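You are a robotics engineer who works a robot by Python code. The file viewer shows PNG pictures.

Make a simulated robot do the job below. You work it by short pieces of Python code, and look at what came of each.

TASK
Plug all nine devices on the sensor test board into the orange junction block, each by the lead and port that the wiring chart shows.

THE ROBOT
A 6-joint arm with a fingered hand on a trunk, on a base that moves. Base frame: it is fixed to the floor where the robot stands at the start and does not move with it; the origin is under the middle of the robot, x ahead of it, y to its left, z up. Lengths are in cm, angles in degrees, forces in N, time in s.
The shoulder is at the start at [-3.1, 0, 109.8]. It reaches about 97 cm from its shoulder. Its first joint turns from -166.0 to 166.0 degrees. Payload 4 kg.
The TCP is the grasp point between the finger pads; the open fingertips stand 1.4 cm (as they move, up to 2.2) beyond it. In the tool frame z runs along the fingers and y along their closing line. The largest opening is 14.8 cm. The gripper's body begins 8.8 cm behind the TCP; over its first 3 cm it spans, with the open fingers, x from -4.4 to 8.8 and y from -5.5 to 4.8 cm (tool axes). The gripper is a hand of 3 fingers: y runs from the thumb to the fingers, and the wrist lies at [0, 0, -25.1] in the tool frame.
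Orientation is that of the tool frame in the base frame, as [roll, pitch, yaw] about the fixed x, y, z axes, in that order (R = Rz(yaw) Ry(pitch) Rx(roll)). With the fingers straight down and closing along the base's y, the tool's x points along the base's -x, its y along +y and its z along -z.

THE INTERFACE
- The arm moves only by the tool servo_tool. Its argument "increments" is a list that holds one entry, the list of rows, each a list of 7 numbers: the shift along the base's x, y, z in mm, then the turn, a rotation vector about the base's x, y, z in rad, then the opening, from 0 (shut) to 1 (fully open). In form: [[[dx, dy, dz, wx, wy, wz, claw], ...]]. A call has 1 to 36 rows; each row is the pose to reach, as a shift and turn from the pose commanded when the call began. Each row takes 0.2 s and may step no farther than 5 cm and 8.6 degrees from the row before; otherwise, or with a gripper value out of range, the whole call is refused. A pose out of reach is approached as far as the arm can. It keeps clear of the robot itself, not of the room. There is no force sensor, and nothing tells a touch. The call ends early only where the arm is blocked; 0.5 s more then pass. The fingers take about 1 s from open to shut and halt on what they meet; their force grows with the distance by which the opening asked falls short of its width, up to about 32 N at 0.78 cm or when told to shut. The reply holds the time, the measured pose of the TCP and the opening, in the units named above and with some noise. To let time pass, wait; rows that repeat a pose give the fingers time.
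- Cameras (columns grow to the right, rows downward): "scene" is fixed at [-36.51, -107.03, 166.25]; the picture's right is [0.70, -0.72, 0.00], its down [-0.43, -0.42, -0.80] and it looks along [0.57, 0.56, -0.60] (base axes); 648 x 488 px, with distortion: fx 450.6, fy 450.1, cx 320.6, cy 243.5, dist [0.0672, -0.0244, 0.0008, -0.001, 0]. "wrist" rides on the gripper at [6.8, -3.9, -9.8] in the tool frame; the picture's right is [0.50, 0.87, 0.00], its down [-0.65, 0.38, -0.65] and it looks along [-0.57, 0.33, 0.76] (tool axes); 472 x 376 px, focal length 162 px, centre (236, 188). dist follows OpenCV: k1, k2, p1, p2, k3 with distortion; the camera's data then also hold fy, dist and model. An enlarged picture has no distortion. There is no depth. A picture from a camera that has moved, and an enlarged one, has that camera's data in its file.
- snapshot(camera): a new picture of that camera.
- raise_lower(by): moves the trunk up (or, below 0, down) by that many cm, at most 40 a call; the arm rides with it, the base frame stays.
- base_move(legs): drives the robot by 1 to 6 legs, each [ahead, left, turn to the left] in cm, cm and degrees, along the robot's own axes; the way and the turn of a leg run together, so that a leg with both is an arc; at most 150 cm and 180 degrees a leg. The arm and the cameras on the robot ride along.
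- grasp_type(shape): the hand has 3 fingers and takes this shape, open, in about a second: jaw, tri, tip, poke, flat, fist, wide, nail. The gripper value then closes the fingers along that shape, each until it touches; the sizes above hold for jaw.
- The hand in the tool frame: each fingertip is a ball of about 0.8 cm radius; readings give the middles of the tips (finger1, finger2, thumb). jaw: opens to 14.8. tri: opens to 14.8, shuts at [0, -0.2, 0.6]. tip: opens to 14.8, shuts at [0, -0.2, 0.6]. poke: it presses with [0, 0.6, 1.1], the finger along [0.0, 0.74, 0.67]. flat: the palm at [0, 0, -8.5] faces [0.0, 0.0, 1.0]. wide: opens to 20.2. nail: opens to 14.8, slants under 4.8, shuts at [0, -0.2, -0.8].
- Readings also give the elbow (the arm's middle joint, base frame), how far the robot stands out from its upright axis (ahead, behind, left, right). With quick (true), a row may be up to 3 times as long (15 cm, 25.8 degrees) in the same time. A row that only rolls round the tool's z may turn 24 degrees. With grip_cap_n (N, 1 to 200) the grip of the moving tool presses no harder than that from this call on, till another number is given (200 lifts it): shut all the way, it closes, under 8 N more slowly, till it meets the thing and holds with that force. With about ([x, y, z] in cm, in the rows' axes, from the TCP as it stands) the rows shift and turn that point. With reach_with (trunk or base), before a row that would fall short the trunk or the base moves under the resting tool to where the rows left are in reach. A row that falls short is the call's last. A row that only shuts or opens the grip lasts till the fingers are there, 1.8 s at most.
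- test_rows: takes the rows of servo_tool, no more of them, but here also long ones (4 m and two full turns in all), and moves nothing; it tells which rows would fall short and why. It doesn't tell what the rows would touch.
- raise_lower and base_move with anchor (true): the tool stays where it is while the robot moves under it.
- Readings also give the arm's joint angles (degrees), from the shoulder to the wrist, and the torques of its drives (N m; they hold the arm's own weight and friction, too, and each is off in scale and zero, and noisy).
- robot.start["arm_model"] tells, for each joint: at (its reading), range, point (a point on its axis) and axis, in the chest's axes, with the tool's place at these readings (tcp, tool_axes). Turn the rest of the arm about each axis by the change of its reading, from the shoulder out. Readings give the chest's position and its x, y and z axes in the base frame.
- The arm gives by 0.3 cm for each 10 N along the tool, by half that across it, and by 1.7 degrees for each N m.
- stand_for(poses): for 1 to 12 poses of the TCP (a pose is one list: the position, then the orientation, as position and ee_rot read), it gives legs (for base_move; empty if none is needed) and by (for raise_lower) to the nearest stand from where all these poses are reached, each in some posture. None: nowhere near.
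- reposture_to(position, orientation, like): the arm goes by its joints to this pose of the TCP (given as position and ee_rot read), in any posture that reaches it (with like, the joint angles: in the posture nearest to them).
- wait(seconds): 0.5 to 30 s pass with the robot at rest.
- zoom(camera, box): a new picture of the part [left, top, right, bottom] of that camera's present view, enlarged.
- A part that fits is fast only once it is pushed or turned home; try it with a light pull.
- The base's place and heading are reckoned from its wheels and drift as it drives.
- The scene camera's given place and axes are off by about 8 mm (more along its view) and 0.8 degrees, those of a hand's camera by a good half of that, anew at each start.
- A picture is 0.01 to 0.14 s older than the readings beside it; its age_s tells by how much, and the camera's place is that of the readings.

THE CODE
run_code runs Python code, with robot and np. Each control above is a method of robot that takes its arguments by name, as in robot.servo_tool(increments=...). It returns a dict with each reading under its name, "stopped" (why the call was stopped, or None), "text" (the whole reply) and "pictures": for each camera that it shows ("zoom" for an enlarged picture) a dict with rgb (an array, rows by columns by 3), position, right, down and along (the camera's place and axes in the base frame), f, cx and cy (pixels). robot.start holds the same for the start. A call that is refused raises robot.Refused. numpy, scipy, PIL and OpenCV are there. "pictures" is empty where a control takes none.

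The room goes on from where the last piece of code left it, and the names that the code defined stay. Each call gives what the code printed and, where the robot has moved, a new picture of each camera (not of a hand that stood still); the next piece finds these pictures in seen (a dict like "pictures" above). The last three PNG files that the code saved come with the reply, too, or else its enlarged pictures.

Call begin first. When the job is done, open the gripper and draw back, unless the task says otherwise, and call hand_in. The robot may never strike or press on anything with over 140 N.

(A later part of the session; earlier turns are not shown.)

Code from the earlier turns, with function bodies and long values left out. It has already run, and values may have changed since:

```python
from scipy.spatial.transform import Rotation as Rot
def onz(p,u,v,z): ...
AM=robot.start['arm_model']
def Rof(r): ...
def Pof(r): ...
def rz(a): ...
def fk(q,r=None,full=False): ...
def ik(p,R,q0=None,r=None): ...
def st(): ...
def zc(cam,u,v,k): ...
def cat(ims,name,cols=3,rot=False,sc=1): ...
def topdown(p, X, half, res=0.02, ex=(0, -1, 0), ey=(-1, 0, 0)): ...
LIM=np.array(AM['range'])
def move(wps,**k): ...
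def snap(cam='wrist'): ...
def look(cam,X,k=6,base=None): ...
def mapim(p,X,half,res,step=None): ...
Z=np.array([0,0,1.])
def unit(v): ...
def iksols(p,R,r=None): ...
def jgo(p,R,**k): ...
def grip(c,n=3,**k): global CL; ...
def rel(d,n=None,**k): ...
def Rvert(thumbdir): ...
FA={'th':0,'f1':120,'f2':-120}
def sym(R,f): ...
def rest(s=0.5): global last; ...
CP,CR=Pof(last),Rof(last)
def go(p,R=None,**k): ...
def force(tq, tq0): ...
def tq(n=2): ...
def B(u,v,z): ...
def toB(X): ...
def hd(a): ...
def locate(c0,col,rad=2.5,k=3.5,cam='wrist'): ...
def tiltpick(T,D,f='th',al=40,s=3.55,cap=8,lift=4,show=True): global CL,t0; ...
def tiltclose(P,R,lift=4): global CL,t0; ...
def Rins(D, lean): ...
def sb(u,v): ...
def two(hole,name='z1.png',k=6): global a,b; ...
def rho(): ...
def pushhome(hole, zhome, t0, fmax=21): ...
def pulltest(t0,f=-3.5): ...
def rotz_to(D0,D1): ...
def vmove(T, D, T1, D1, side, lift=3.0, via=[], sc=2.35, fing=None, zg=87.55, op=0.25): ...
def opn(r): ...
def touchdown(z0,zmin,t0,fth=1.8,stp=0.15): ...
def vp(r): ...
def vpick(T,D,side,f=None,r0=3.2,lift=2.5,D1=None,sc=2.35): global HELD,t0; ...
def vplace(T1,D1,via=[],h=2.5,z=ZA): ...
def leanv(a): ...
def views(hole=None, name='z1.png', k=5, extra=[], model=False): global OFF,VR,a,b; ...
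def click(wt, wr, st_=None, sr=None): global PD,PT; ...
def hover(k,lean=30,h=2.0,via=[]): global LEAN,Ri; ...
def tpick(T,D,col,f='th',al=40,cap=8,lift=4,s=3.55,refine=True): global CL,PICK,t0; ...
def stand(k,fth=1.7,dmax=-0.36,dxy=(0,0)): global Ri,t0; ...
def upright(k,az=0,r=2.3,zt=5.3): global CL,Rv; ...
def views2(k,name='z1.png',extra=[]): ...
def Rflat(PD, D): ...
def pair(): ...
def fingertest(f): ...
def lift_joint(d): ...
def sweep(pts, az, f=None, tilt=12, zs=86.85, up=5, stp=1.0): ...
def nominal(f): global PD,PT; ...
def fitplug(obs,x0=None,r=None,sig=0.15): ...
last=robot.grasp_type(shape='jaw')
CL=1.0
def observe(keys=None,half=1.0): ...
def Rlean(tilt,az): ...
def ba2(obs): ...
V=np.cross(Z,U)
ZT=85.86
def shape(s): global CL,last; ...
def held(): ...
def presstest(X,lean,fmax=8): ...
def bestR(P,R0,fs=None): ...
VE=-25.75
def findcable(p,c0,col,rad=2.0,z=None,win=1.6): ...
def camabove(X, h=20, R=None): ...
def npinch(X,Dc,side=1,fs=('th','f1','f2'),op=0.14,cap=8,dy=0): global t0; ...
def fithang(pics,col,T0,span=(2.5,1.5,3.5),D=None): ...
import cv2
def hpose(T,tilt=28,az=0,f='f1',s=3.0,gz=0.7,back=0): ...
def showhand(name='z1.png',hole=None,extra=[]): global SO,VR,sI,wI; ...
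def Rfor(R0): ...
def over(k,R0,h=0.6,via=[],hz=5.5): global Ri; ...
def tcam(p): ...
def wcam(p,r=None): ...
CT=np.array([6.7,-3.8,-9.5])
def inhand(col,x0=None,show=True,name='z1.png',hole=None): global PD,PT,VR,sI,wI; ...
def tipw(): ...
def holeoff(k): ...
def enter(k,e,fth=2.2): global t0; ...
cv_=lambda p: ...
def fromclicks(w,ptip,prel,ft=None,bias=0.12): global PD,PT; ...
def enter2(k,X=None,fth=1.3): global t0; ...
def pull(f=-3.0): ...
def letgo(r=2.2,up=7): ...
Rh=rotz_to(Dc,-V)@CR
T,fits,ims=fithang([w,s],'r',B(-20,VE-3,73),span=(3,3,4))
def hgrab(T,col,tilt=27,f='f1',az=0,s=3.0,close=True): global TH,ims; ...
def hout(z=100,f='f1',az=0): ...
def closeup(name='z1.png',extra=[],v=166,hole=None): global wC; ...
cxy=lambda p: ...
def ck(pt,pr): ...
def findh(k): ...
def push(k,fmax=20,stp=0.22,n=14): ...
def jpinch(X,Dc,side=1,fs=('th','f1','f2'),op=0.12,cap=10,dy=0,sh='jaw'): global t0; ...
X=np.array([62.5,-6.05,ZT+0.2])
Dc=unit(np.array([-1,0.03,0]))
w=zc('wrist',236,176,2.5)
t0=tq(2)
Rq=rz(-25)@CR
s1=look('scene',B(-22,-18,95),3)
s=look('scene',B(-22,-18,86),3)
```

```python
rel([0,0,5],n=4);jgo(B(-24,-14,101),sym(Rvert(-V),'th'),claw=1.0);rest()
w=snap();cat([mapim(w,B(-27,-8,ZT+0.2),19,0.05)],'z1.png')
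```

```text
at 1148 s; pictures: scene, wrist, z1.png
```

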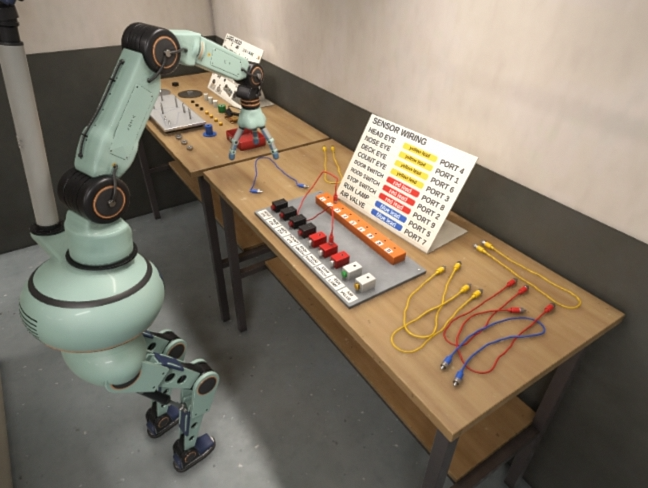

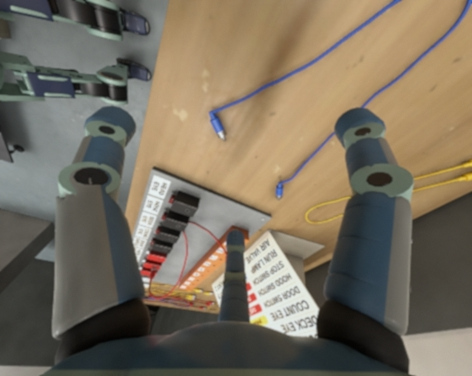

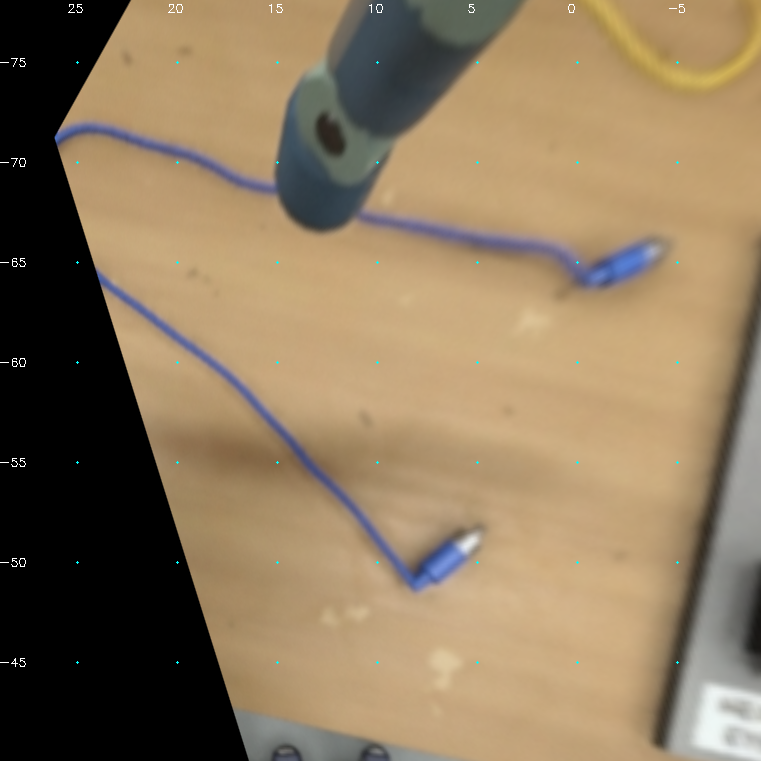

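```python
def npick(Xg,Dg,col,w=None,face=None,op=0.14,z=None,sides=(1,-1)):
    # nail pinch; Dg: rough direction along the cable toward the plug; face: where that side shall point afterwards
    global DC
    z=ZT+0.2 if z is None else z;face=-V if face is None else face
    X,Dc,sd=findcable(w or snap(),Xg,col,z=z);Dc=Dc*np.sign(Dc[:2]@np.array(Dg[:2]));dy=np.degrees(np.arctan2(np.cross(Dc,face)[2],Dc@face));best=None
    for side in sides:
        for ff in FA:
            q=iksols(X,sym(Rvert(side*np.cross(Z,Dc)),ff))
            if q is None or abs(q[6]-dy)>150 or abs(q[6])>160: continue
            c=max(abs(q[6]-30),abs(q[6]-dy-30))+0.3*abs(q[6]-last['joint angles'][6])
            if best is None or c<best[0]: best=(c,side,ff)
    print('cable',X,Dc,'sd %.2f'%sd,'turn %.0f'%dy,best);assert best
    npinch(X,Dc,best[1],(best[2],),op=op,dy=dy);rel([0,0,2.4],n=3,free=False);DC=CR.T@Dc
    return X
def faced(d): return rotz_to(CR@DC,d)@CR
def drop(u,L,hl=11.5):
    go(B(u,VE-(hl-L),85.2 if hl-L>2 else 86.6),step=1.5);rest(1);grip(0.14,n=3);rel([0,0,6],n=4);rest(2)
def seehang(u,col,v=None,z=71,span=(4,3,5)):
    global T
    T0=B(u,VE-2.5 if v is None else v,z);w=look('wrist',T0+3*Z,2.2);s=look('scene',T0+4*Z,4.5)
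    T,fits,ims=fithang([w,s],col,T0,span=span);return fits,ims
npick([54.5,13],[-1,-0.8],'b',w)
Rh=faced(-V);move([(CP+6*Z,CR),(B(-23,-20,100),Rh),(B(-22,VE-4,99),Rh)],step=2);rest()
s=look('scene',B(-22,-18,88),3);cat([s['rgb']],'z1.png')
```

```text
Traceback (most recent call last):
  File "code137", line 22, in <module>
    npick([54.5,13],[-1,-0.8],'b',w)
    ~~~~~^^^^^^^^^^^^^^^^^^^^^^^^^^^
  File "code137", line 5, in npick
    X,Dc,sd=findcable(w or snap(),Xg,col,z=z);Dc=Dc*np.sign(Dc[:2]@np.array(Dg[:2]));dy=np.degrees(np.arctan2(np.cross(Dc,face)[2],Dc@face));best=None
    ^^^^^^^
TypeError: cannot unpack non-iterable NoneType object
at 1148 s; pictures: none, as the robot has not moved
```

```python
def cscore(im,col,k=61):
    a=np.log(cv2.GaussianBlur(im,(0,0),1.2).astype(np.float32)+8)-np.log(cv2.medianBlur(im,k).astype(np.float32)+8);r,g,b=a[...,0],a[...,1],a[...,2]
    return {'b':b-r,'r':r-g,'y':np.minimum(g-b,3*(g-r)+0.9)}[col]
def findcable(p,c0,col,rad=2.0,z=None,win=1.6):
    z=ZT+0.2 if z is None else z
    im,P=topdown(p,[c0[0],c0[1],z],rad+win+0.5,0.04);S=cscore(np.ascontiguousarray(im),col)
    near=np.linalg.norm(P[...,:2]-np.array(c0[:2]),axis=2)<1.2;pk=S[near].max()
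    pts=P[S>max(0.15,0.55*pk)]
    if len(pts)<20: return None
    c=pts[np.argmin(np.linalg.norm(pts[:,:2]-np.array(c0[:2]),axis=1))]
    for i in range(3):
        nb=pts[np.linalg.norm(pts-c,axis=1)<win];m=nb.mean(0);w,v=np.linalg.eigh(np.cov((nb-m).T));d=v[:,2];c=m+d*((c-m)@d)
    return c,unit(np.r_[d[:2],0]),float(np.sqrt(w[1]))
w=look('wrist',[54.5,13,ZT],3)
npick([54.5,13],[-1,-0.8],'b',w)
Rh=faced(-V);move([(CP+6*Z,CR),(B(-23,-20,100),Rh),(B(-22,VE-4,99),Rh)],step=2);rest()
s=look('scene',B(-22,-18,88),3);cat([s['rgb']],'z1.png')
```

```text
cable [54.54 12.96 86.06] [-0.71 -0.7   0.  ] sd 0.11 turn -57 (np.float64(36.77900662320748), 1, 'f2')
npinch f2 z 85.94 F 2.5 [0.86 0.93 0.88] 0.28
at 1163 s; pictures: scene, wrist, z1.png
```

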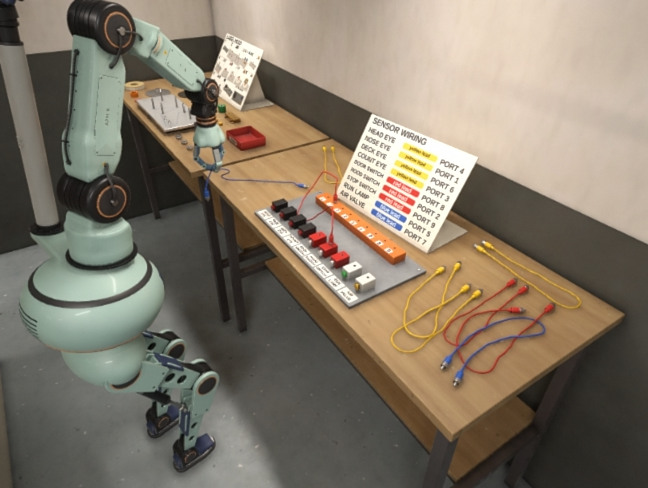

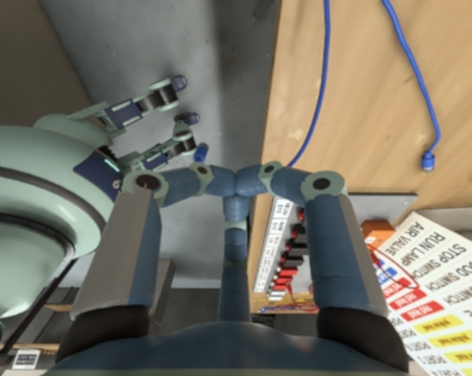

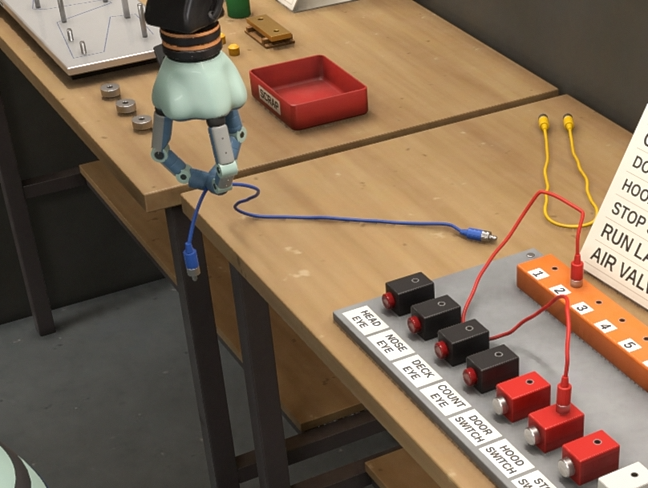

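```python
drop(-22,7.7)
fits,ims=seehang(-22,'b');cat(ims,'z1.png')
```

```text
hanging tip [-17.19 -30.75  10.71] fit [0.84 0.  ]
at 1172 s; pictures: scene, wrist, z1.png
```

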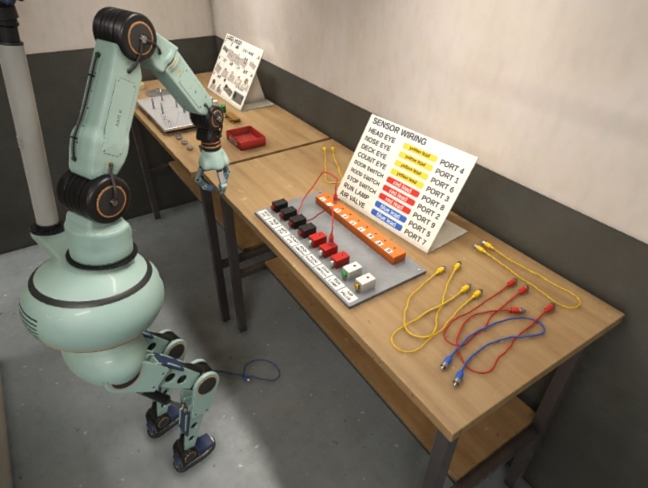

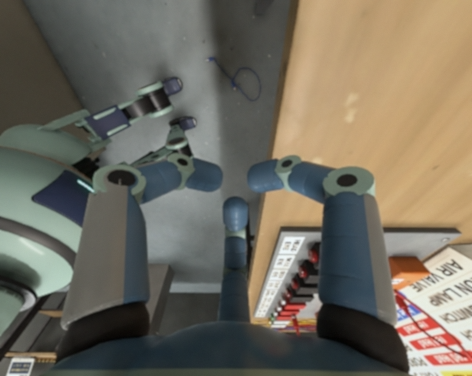

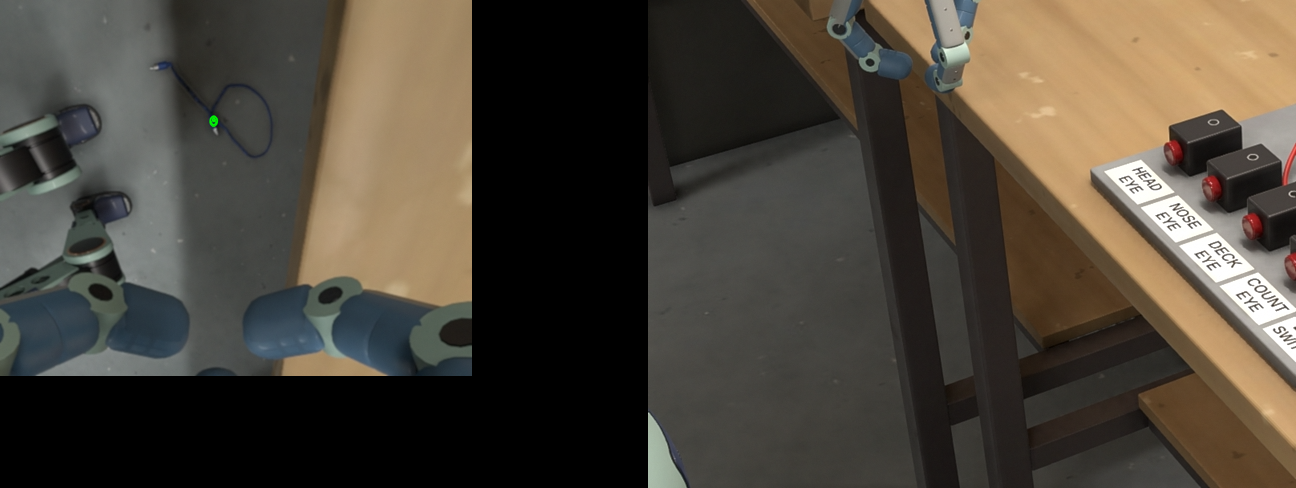

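```python
w=look('wrist',[35,7,0],4);s=look('scene',[35,7,0],6)
cat([mapim(w,[35,7,0.2],22,0.06),mapim(s,[35,7,0.2],22,0.06)],'z1.png')
print(LIM)
for pose in ([33,10,0.3,180,0,77],[33,10,5,180,0,77],[33,10,0.3,180,0,-163],[33,10,15,180,0,77]):
    print(pose,robot.stand_for(poses=[pose])['text'])
print(AM)
```

```text
[[-164.  164.]
 [ -84.  118.]
 [   0.    0.]
 [   2.  147.]
 [-164.  164.]
 [-115.  115.]
 [-172.  172.]]
[33, 10, 0.3, 180, 0, 77] legs: None
by: None
[33, 10, 5, 180, 0, 77] legs: [[7.5, -7.5, 0.0]]
by: -20.0
[33, 10, 0.3, 180, 0, -163] legs: None
by: None
[33, 10, 15, 180, 0, 77] legs: [[7.5, 0.0, 0.0]]
by: -20.0
{'at': [125.06, 12.9, 0.0, 97.2, 7.55, 75.17, 142.66], 'range': [[-164.0, 164.0], [-84.0, 118.0], [0.0, 0.0], [2.0, 147.0], [-164.0, 164.0], [-115.0, 115.0], [-172.0, 172.0]], 'point': [[3.0, 0.0, -16.75], [3.0, 0.0, 0.0], [1.56, -2.05, 10.95], [-3.93, -9.88, 35.65], [-10.65, -19.45, 35.41], [-23.33, -37.51, 27.34], [-22.24, -37.51, 20.42]], 'axis': [[0.0, 0.0, -1.0], [0.8185, -0.5745, 0.0], [0.0, 0.0, 0.0], [0.8185, -0.5745, 0.0], [-0.5395, -0.7687, -0.3437], [0.7855, -0.6065, 0.1234], [0.1552, -0.0001, -0.9879]], 'slides': [False, False, False, False, False, False, False], 'tcp': [-19.44, -37.51, 2.57], 'tool_axes': [[-0.9879, -0.0002, -0.1552], [-0.0002, 1.0, -0.0001], [0.1552, -0.0001, -0.9879]]}
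at 1172 s; pictures: scene, wrist, z1.png
```

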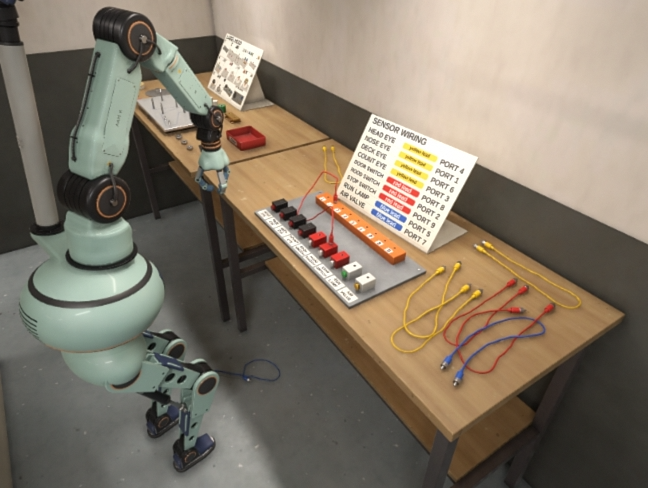

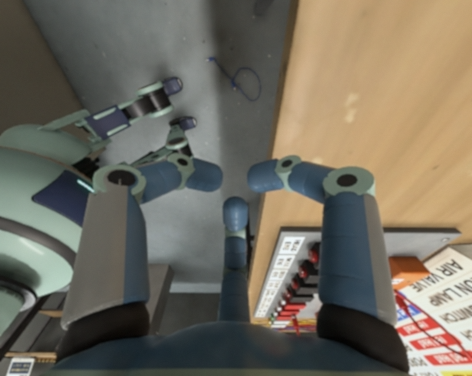

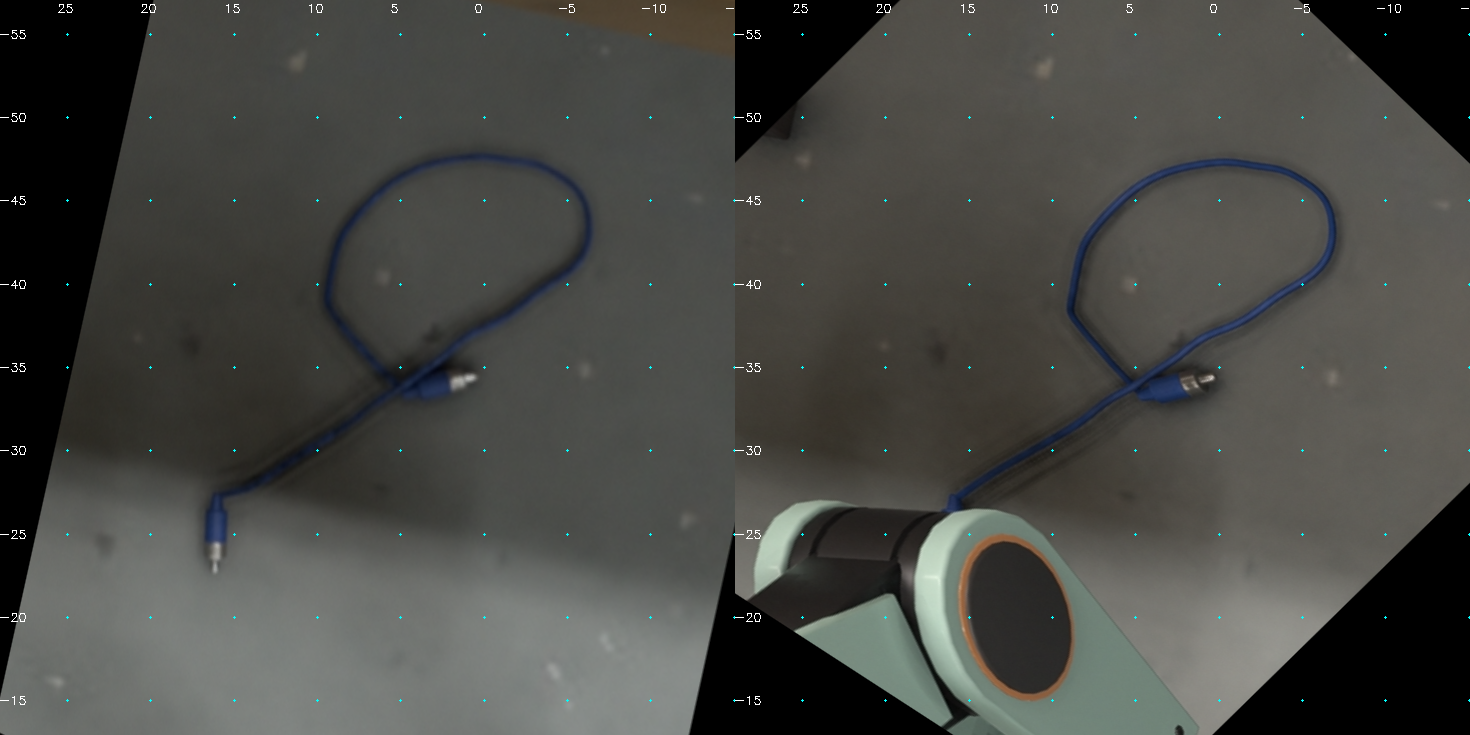

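```python
shape('jaw');go(CP+12*Z);ims=[]
for p,td in (([22,32,118],[1,0,0]),([22,32,118],[0,1,0]),([22,-36,122],[1,0,0]),([22,-36,122],[0,-1,0])):
    if p[1]<0 and CP[1]>0: jgo([42,0,122],Rvert([-1,0,0]))
    R,_=bestR(np.array(p,float),Rvert(td),['th']);jgo(p,R,claw=1.0);rest();w=snap();ims.append(w);print(w['along'])
cat([cv2.resize(w['rgb'],None,fx=1.5,fy=1.5) for w in ims],'z1.png',2)
cat([mapim(w,[-10,0,0],120,0.4,20) for w in ims],'z2.png',2);st()
```

```text
[-0.32  0.57 -0.76]
[-0.57 -0.32 -0.75]
[-0.33  0.57 -0.76]
[ 0.57  0.32 -0.75]
t 1213.5 p [21.96, -35.98, 121.84] rot [179.8, 0.2, 179.7] w 14.74 q [62.3, 3.4, 0.0, 87.0, 8.1, 85.4, -152.3] base [-0.04, 0.28, -0.2]
at 1213 s; pictures: scene, wrist, z1.png, z2.png
```

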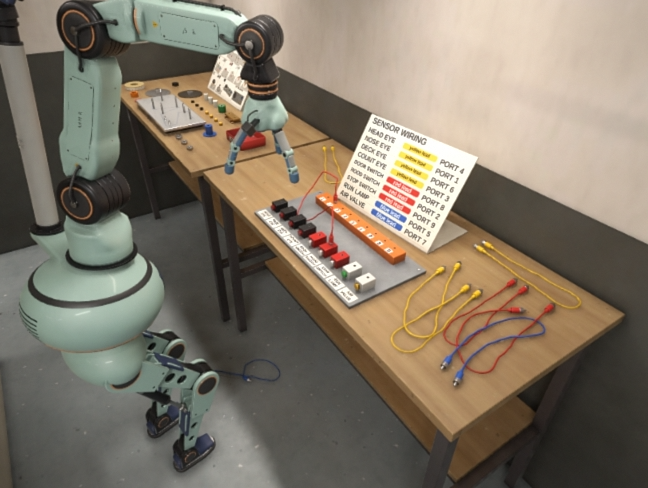

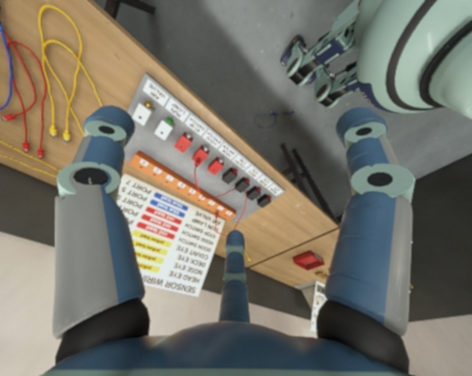

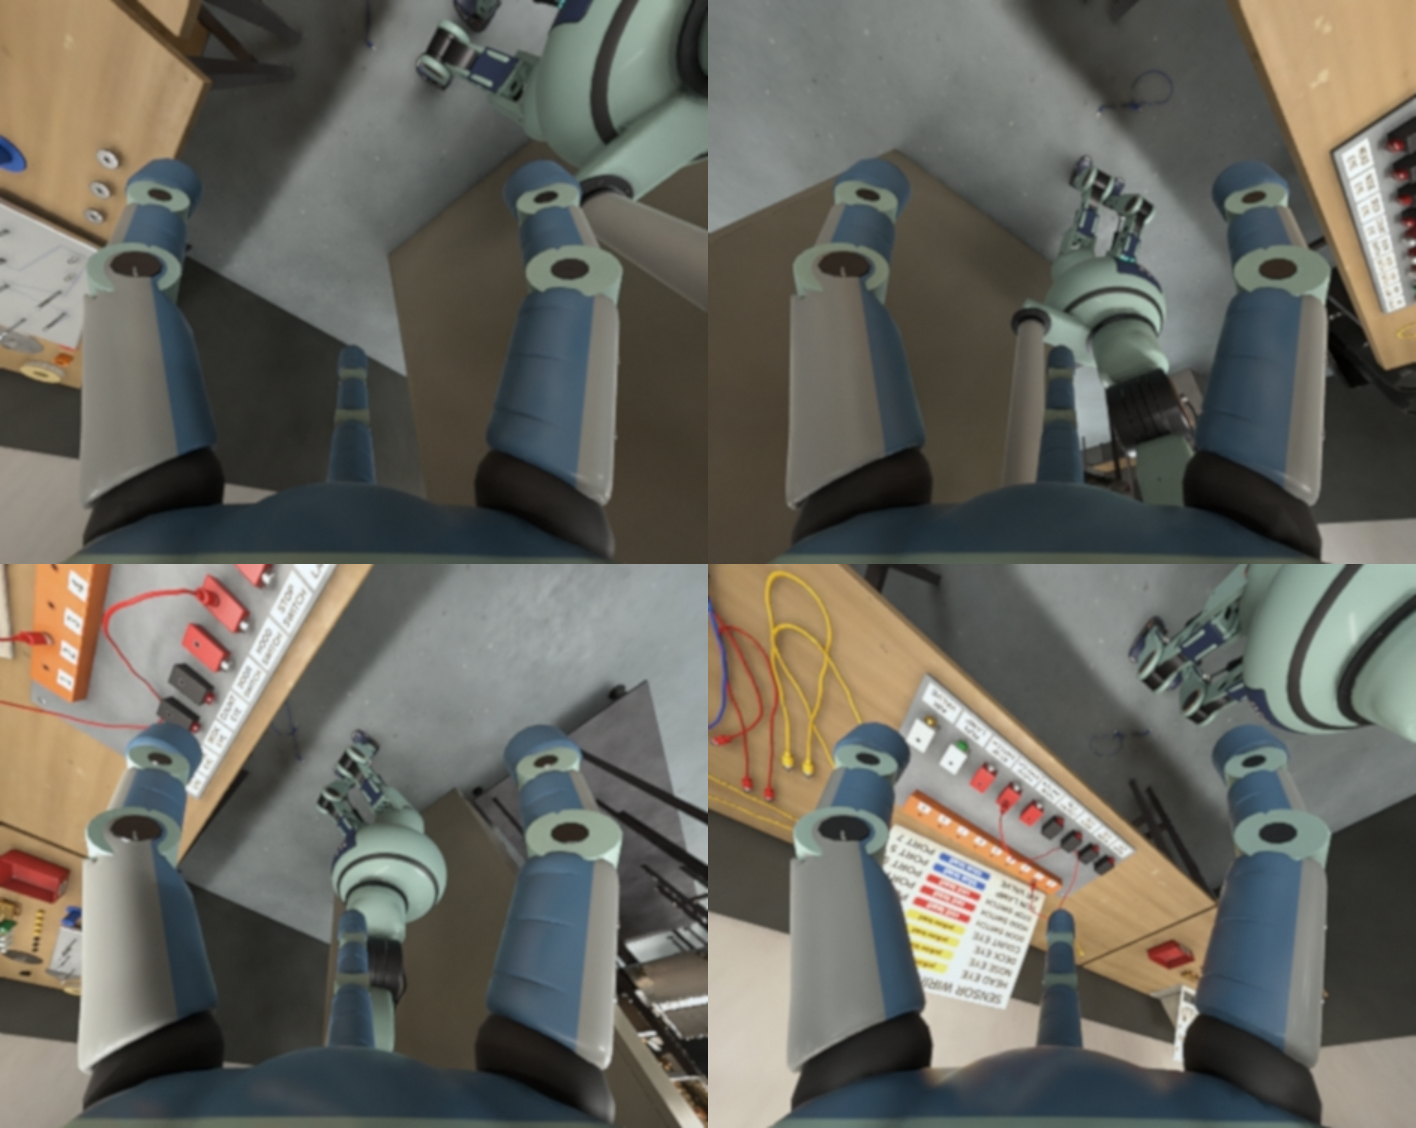

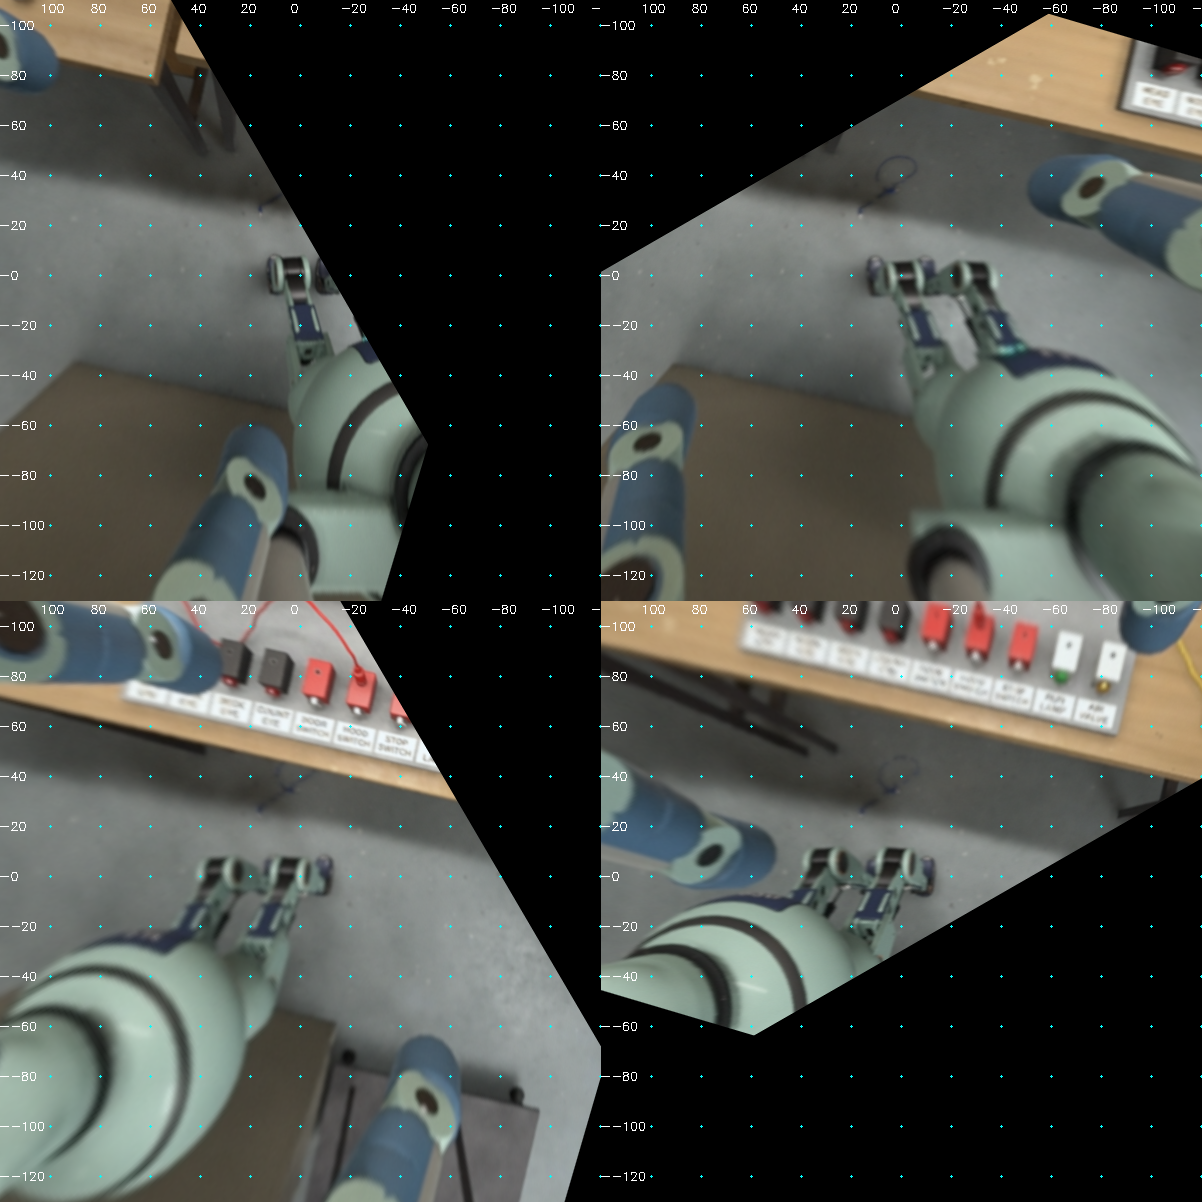

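```python
def sync():
    global CP,CR
    CP,CR=Pof(last),Rof(last)
def trunk(by,**k):
    global last
    last=robot.raise_lower(by=by,**k);sync();print(last['stopped'],'chest',last['chest position'],'pitch %.1f'%np.degrees(np.arcsin(-last['chest axes'][0][2])),'out',last['stands out'],last['trunk travel left (down, up)'],last['position'],last['joint angles'])
jgo([24,-30,126],Rvert([-1,0,0]),claw=0.2)
trunk(-12);trunk(-12.9)
```

```text
None chest [-6.49, 0.06, 98.65] pitch 11.8 out [29.6, 31.7, 36.4, 36.1] [-12.9, 18.8] [23.91, -30.0, 114.17] [58.0, -3.2, 0.0, 85.5, 9.6, 91.6, -57.4]
None chest [-4.18, 0.19, 85.91] pitch 14.0 out [29.4, 30.7, 36.4, 36.0] [0.0, 31.7] [23.93, -30.09, 101.14] [64.0, -6.3, 0.0, 88.5, 12.2, 91.8, -63.2]
at 1221 s; pictures: scene, wrist
```

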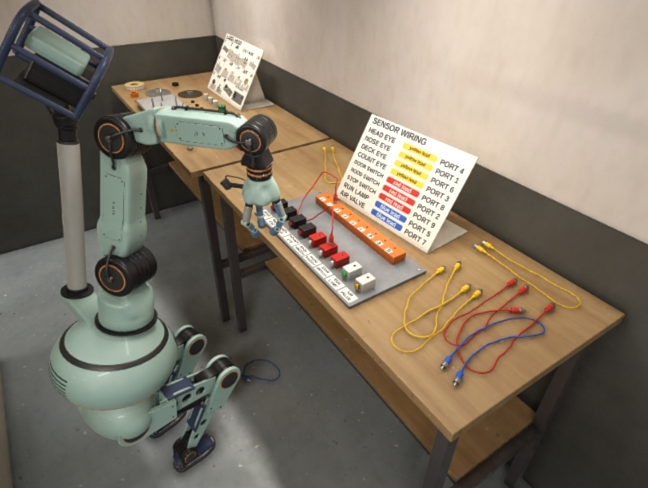

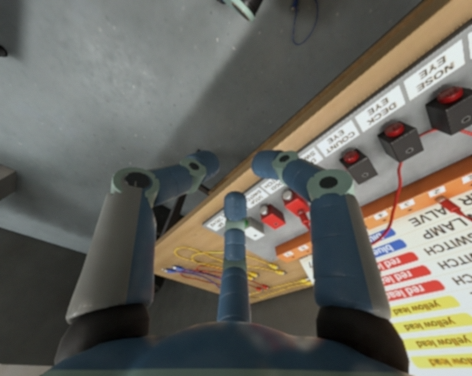

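```python
print(robot.start['arm_model']['range'])
for az in (0,15,30):
    row=[]
    for r_ in (24,26,28,30,32,34,36,38,40,42):
        zz=None
        for z in np.arange(-3,6,0.25):
            p=np.array([r_*np.cos(np.radians(az)),r_*np.sin(np.radians(az))+0.28,z]);R=Rvert([-1,0,0])
            q,e=ik(p,R,[-az,110,0,45,0,20,0])
            if e<0.05 and q[1]<=118 and q[3]>=2: zz=z;break
        row.append((r_,zz,None if zz is None else q[[1,3,5]].round().tolist()))
    print(az,row)
def testpose(p,R):
    r=robot.test_rows(increments=[[list(map(float,list((np.array(p)-CP)*10)+list(Rot.from_matrix(R@CR.T).as_rotvec())+[CL]))]]);return r['text']
for p in ([30,0,0.2],[33,0,0.2],[36,0,0.2],[33,0,1.5],[33,0,4]):
    print(p,robot.stand_for(poses=[p+[180,0,77]])['text'].replace('\n',' '),'|',testpose(p,CR))
```

```text
[[-164.0, 164.0], [-84.0, 118.0], [0.0, 0.0], [2.0, 147.0], [-164.0, 164.0], [-115.0, 115.0], [-172.0, 172.0]]
0 [(24, np.float64(-2.5), [118.0, 54.0, -6.0]), (26, np.float64(-2.25), [117.0, 52.0, -3.0]), (28, np.float64(-2.25), [118.0, 48.0, 0.0]), (30, np.float64(-2.0), [118.0, 44.0, 4.0]), (32, np.float64(-1.5), [118.0, 42.0, 7.0]), (34, np.float64(-1.0), [118.0, 38.0, 10.0]), (36, np.float64(-0.25), [117.0, 35.0, 13.0]), (38, np.float64(0.5), [117.0, 32.0, 17.0]), (40, np.float64(1.5), [117.0, 28.0, 20.0]), (42, np.float64(2.5), [118.0, 24.0, 25.0])]
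15 [(24, np.float64(-2.25), [118.0, 56.0, -7.0]), (26, np.float64(-2.25), [118.0, 52.0, -4.0]), (28, np.float64(-2.0), [118.0, 49.0, 2.0]), (30, np.float64(-1.75), [118.0, 46.0, 4.0]), (32, np.float64(-1.5), [118.0, 42.0, 7.0]), (34, np.float64(-0.75), [117.0, 40.0, 10.0]), (36, np.float64(-0.25), [118.0, 35.0, 13.0]), (38, np.float64(0.5), [118.0, 32.0, 17.0]), (40, np.float64(1.5), [117.0, 29.0, 20.0]), (42, np.float64(2.5), [118.0, 24.0, 25.0])]
30 [(24, np.float64(-2.0), [118.0, 57.0, -9.0]), (26, np.float64(-2.0), [118.0, 53.0, -6.0]), (28, np.float64(-1.75), [118.0, 50.0, 5.0]), (30, np.float64(-1.5), [118.0, 47.0, 5.0]), (32, np.float64(-1.0), [117.0, 44.0, 7.0]), (34, np.float64(-0.5), [117.0, 41.0, 10.0]), (36, np.float64(0.0), [118.0, 37.0, 13.0]), (38, np.float64(0.75), [118.0, 34.0, 16.0]), (40, np.float64(1.75), [117.0, 31.0, 19.0]), (42, np.float64(2.75), [117.0, 27.0, 23.0])]
[30, 0, 0.2] legs: None by: None | would fall short: row 1 (row 1: joint 6 at its end (1 is at the shoulder); short by 40.8 cm and 1.0 degrees; no clear posture reaches the last pose from here; with reach_with the robot looks for a place from which the rows are in reach)
fingertips at the last pose, as now bent (base frame): [[31.1, 2.1, -0.4], [31.2, -1.9, -0.4], [27.7, 0.1, -0.4]]
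[33, 0, 0.2] legs: None by: None | would fall short: row 1 (row 1: joint 6 at its end (1 is at the shoulder); short by 36.1 cm and 1.0 degrees; another posture of the arm reaches the last pose; with reach_with the robot looks for a place from which the rows are in reach)
fingertips at the last pose, as now bent (base frame): [[34.1, 2.1, -0.4], [34.2, -1.9, -0.4], [30.7, 0.1, -0.4]]
[36, 0, 0.2] legs: None by: None | would fall short: row 1 (row 1: joint 6 at its end (1 is at the shoulder); short by 30.4 cm and 1.0 degrees; another posture of the arm reaches the last pose; with reach_with the robot looks for a place from which the rows are in reach)
fingertips at the last pose, as now bent (base frame): [[37.1, 2.1, -0.4], [37.2, -1.9, -0.4], [33.7, 0.1, -0.4]]
[33, 0, 1.5] legs: [] by: 0.0 | would fall short: row 1 (row 1: joint 6 at its end (1 is at the shoulder); short by 34.9 cm and 1.0 degrees; another posture of the arm reaches the last pose; with reach_with the robot looks for a place from which the rows are in reach)
fingertips at the last pose, as now bent (base frame): [[34.1, 2.1, 0.9], [34.2, -1.9, 0.9], [30.7, 0.1, 0.9]]
[33, 0, 4] legs: [] by: 0.0 | would fall short: row 1 (row 1: joint 6 at its end (1 is at the shoulder); short by 32.9 cm and 1.0 degrees; another posture of the arm reaches the last pose; with reach_with the robot looks for a place from which the rows are in reach)
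fingertips at the last pose, as now bent (base frame): [[34.1, 2.1, 3.4], [34.2, -1.9, 3.4], [30.7, 0.1, 3.4]]
at 1221 s; pictures: scene, wrist
```

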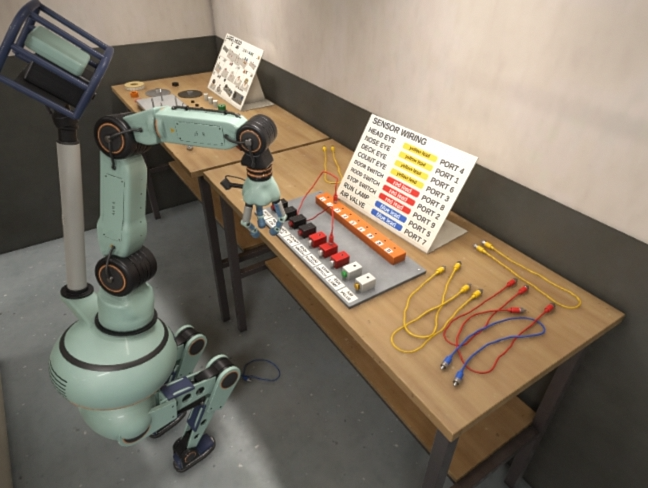

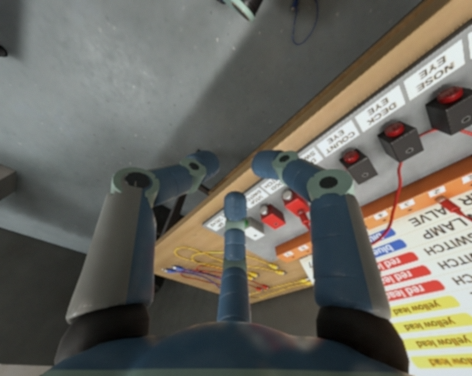

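```python
def qwps(qs,dq=8):
    q=np.array(last['joint angles'],float);out=[];Q=[]
    for q1 in qs:
        q1=np.array(q1,float);n=int(np.abs(q1-q).max()//dq+1)
        for i in range(1,n+1): qq=q+(q1-q)*i/n;out.append(fk(qq));Q.append(qq)
        q=q1
    return out,Q
def slabclear(q):
    p,R,pts,axs=fk(q,last,True);ch=[pts[1],pts[2],pts[4],p];P=np.concatenate([np.linspace(a,b,8) for a,b in zip(ch,ch[1:])]);b=np.array([toB(x) for x in P])
    d1=np.hypot(np.maximum(VE-b[:,1],0),np.maximum(np.maximum(82.8-b[:,2],b[:,2]-ZT),0));return d1.min(),b[:,1].max()
J7=last['joint angles'][6]
QD=[[95,0,0,95,0,80,J7],[95,45,0,105,0,32,J7],[95,85,0,82,0,18,J7],[95,105,0,58,0,20,J7],[45,104,0,55,0,18,J7],[0,102,0,54,0,16,J7]]
wps,Q=qwps(QD)
for q in QD:
    p,R,pts,axs=fk(q,last,True);print(q,p,'elbow',pts[2],'wrist',pts[4],'z',R[:,2],np.round(slabclear(q),1))
print(min(slabclear(q)[0] for q in Q),max(slabclear(q)[1] for q in Q[8:]))
rows=[list(map(float,list((p-CP)*10)+list(Rot.from_matrix(R@CR.T).as_rotvec())+[CL])) for p,R in wps[1::2]]
print(len(rows),robot.test_rows(increments=[rows])['text'])
```

```text
[95, 0, 0, 95, 0, 80, -63.2] [ -1.5  -40.4   98.89] elbow [  7.49  -3.6  121.59] wrist [  4.73 -38.23 123.08] z [-0.25 -0.09 -0.96] [ 32.8 -50.3]
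[95, 45, 0, 105, 0, 32, -63.2] [-12.5  -48.48  57.79] elbow [  2.03 -28.87 108.88] wrist [ -6.51 -49.36  82.12] z [-0.24  0.03 -0.97] [ 32.2 -55. ]
[95, 85, 0, 82, 0, 18, -63.2] [-19.37 -46.55  29.59] elbow [ -4.58 -37.3   85.47] wrist [-13.51 -48.73  53.87] z [-0.23  0.09 -0.97] [ 33.8 -59.6]
[95, 105, 0, 58, 0, 20, -63.2] [-22.34 -47.23  17.94] elbow [ -7.48 -34.86  72.96] wrist [-16.39 -48.54  42.26] z [-0.24  0.05 -0.97] [ 38.2 -62.9]
[45, 104, 0, 55, 0, 18, -63.2] [ 18.21 -37.04   9.52] elbow [ 19.94 -24.85  66.75] wrist [ 23.37 -36.12  34.03] z [-0.21 -0.04 -0.98] [ 20.5 -32.6]
[0, 102, 0, 54, 0, 16, -63.2] [37.8   0.19  7.02] elbow [30.71  0.19 65.34] wrist [40.44  0.18 31.96] z [-0.11  0.   -0.99] [ 19.1 -24. ]
18.74209818989036 -23.312539060764603
17 every row is in reach
fingertips at the last pose, as now bent (base frame): [[36.5, 2.2, 6.6], [40.1, 0.4, 6.2], [36.7, -1.8, 6.5]]
at 1221 s; pictures: scene, wrist
```

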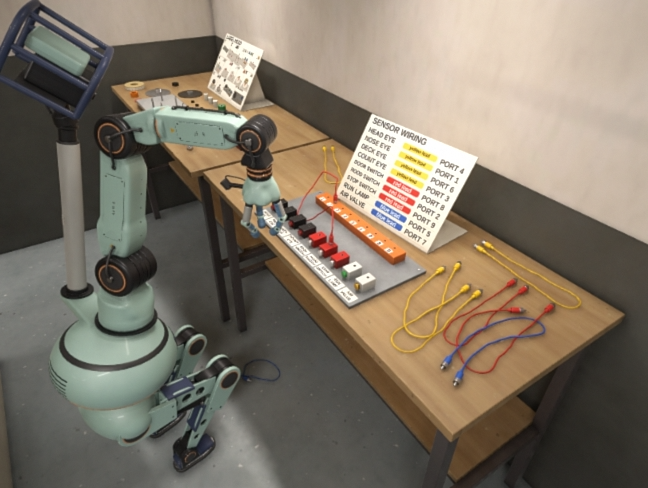

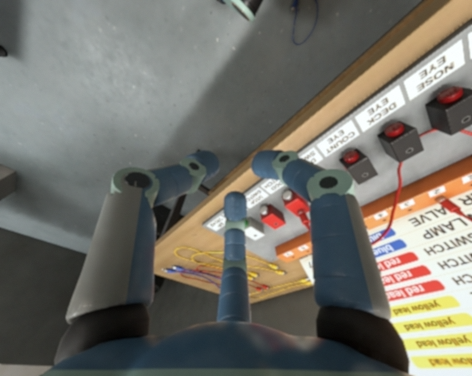

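```python
QD=[[88,0,0,95,0,80,J7],[88,45,0,105,0,32,J7],[88,85,0,82,0,20,J7],[80,103,0,60,0,20,J7]]
wps,Q=qwps(QD);move(wps,step=3.5);rest();st()
s=snap('scene');w=snap()
for z in (15,20,25,30,35): print(z,toB(onz(s,265,262,z)),toB(onz(s,455,478,z)))
cat([cv2.resize(w['rgb'],None,fx=2,fy=2),zc('scene',270,330,2.5)['rgb']],'z1.png')
```

```text
t 1230.6 p [-9.8, -47.1, 16.16] rot [-165.5, 1.5, 73.0] w 3.03 q [80.0, 102.6, 0.0, 61.1, 0.2, 19.1, -63.4] base [-0.04, 0.28, -0.2]
15 [-66.12   5.93  15.  ] [68.78  6.17 15.  ]
20 [-60.4    3.28  20.  ] [70.05  3.51 20.  ]
25 [-54.68   0.62  25.  ] [71.32  0.84 25.  ]
30 [-48.96  -2.04  30.  ] [72.59 -1.82 30.  ]
35 [-43.25  -4.69  35.  ] [73.85 -4.49 35.  ]
at 1231 s; pictures: scene, wrist, z1.png
```

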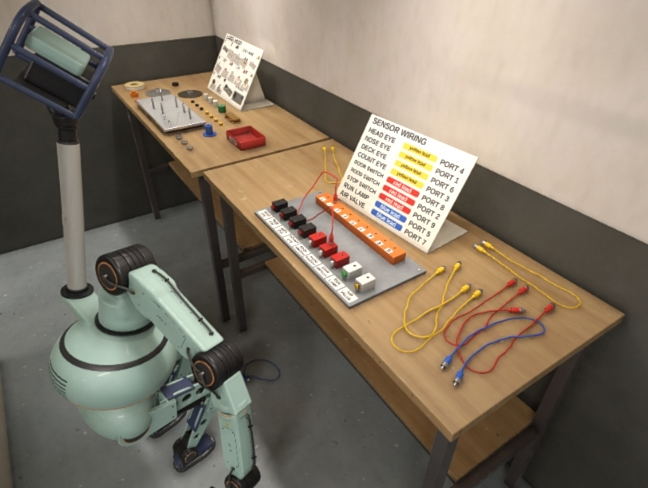

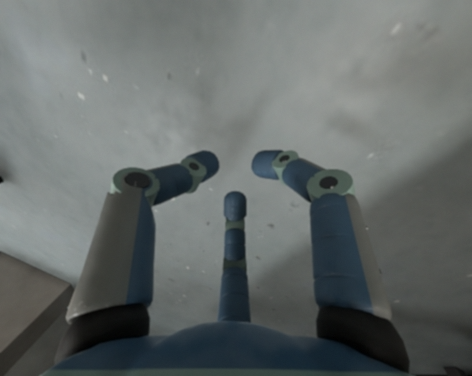

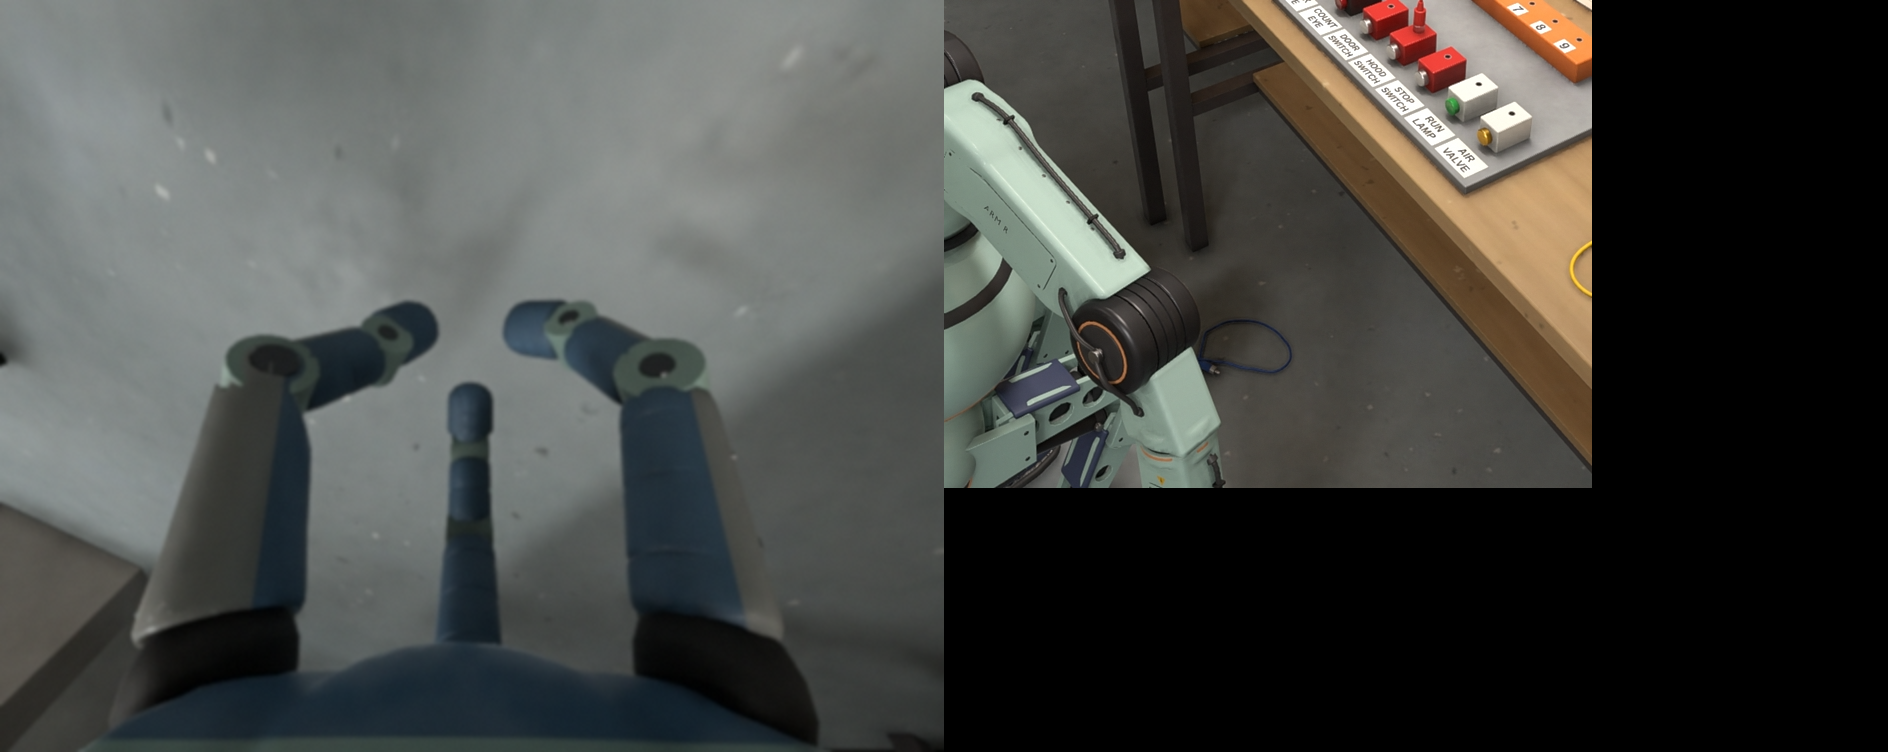

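```python
for j7 in range(-165,166,30):
    p,R=fk([0,100,0,58,0,10,j7]);print(j7,(R@CT)[:2].round(1),end='; ')
J7b=max(range(-150,151,5),key=lambda j:(fk([0,100,0,58,0,10,j])[1]@CT)[0]);print(J7b)
QD=[[80,103,0,60,0,20,J7b],[45,101,0,59,0,17,J7b],[0,98,0,60,0,12,J7b]]
wps,Q=qwps(QD);print(wps[-1][0],min(slabclear(q)[0] for q in Q))
move(wps,step=3,claw=0.6);rest();st()
w=snap();cat([mapim(w,[35,4,0.2],14,0.04,2),mapim(wcam(w),[35,4,0.9],14,0.04,2)],'z1.png')
```

```text
-165 [ 2.3 -7.5]; -135 [-1.7 -7.4]; -105 [-5.1 -5.4]; -75 [-7.1 -1.9]; -45 [-7.1  2. ]; -15 [-5.1  5.5]; 15 [-1.6  7.5]; 45 [2.4 7.4]; 75 [5.8 5.4]; 105 [7.8 1.9]; 135 [ 7.8 -2.1]; 165 [ 5.7 -5.5]; 120
[38.82  0.18  8.91] 16.477844080087674
t 1247.8 p [38.95, 0.24, 8.93] rot [178.0, 3.7, -30.3] w 8.85 q [-0.1, 98.0, 0.0, 59.8, 0.6, 12.4, 119.9] base [-0.04, 0.28, -0.2]
at 1248 s; pictures: scene, wrist, z1.png
```

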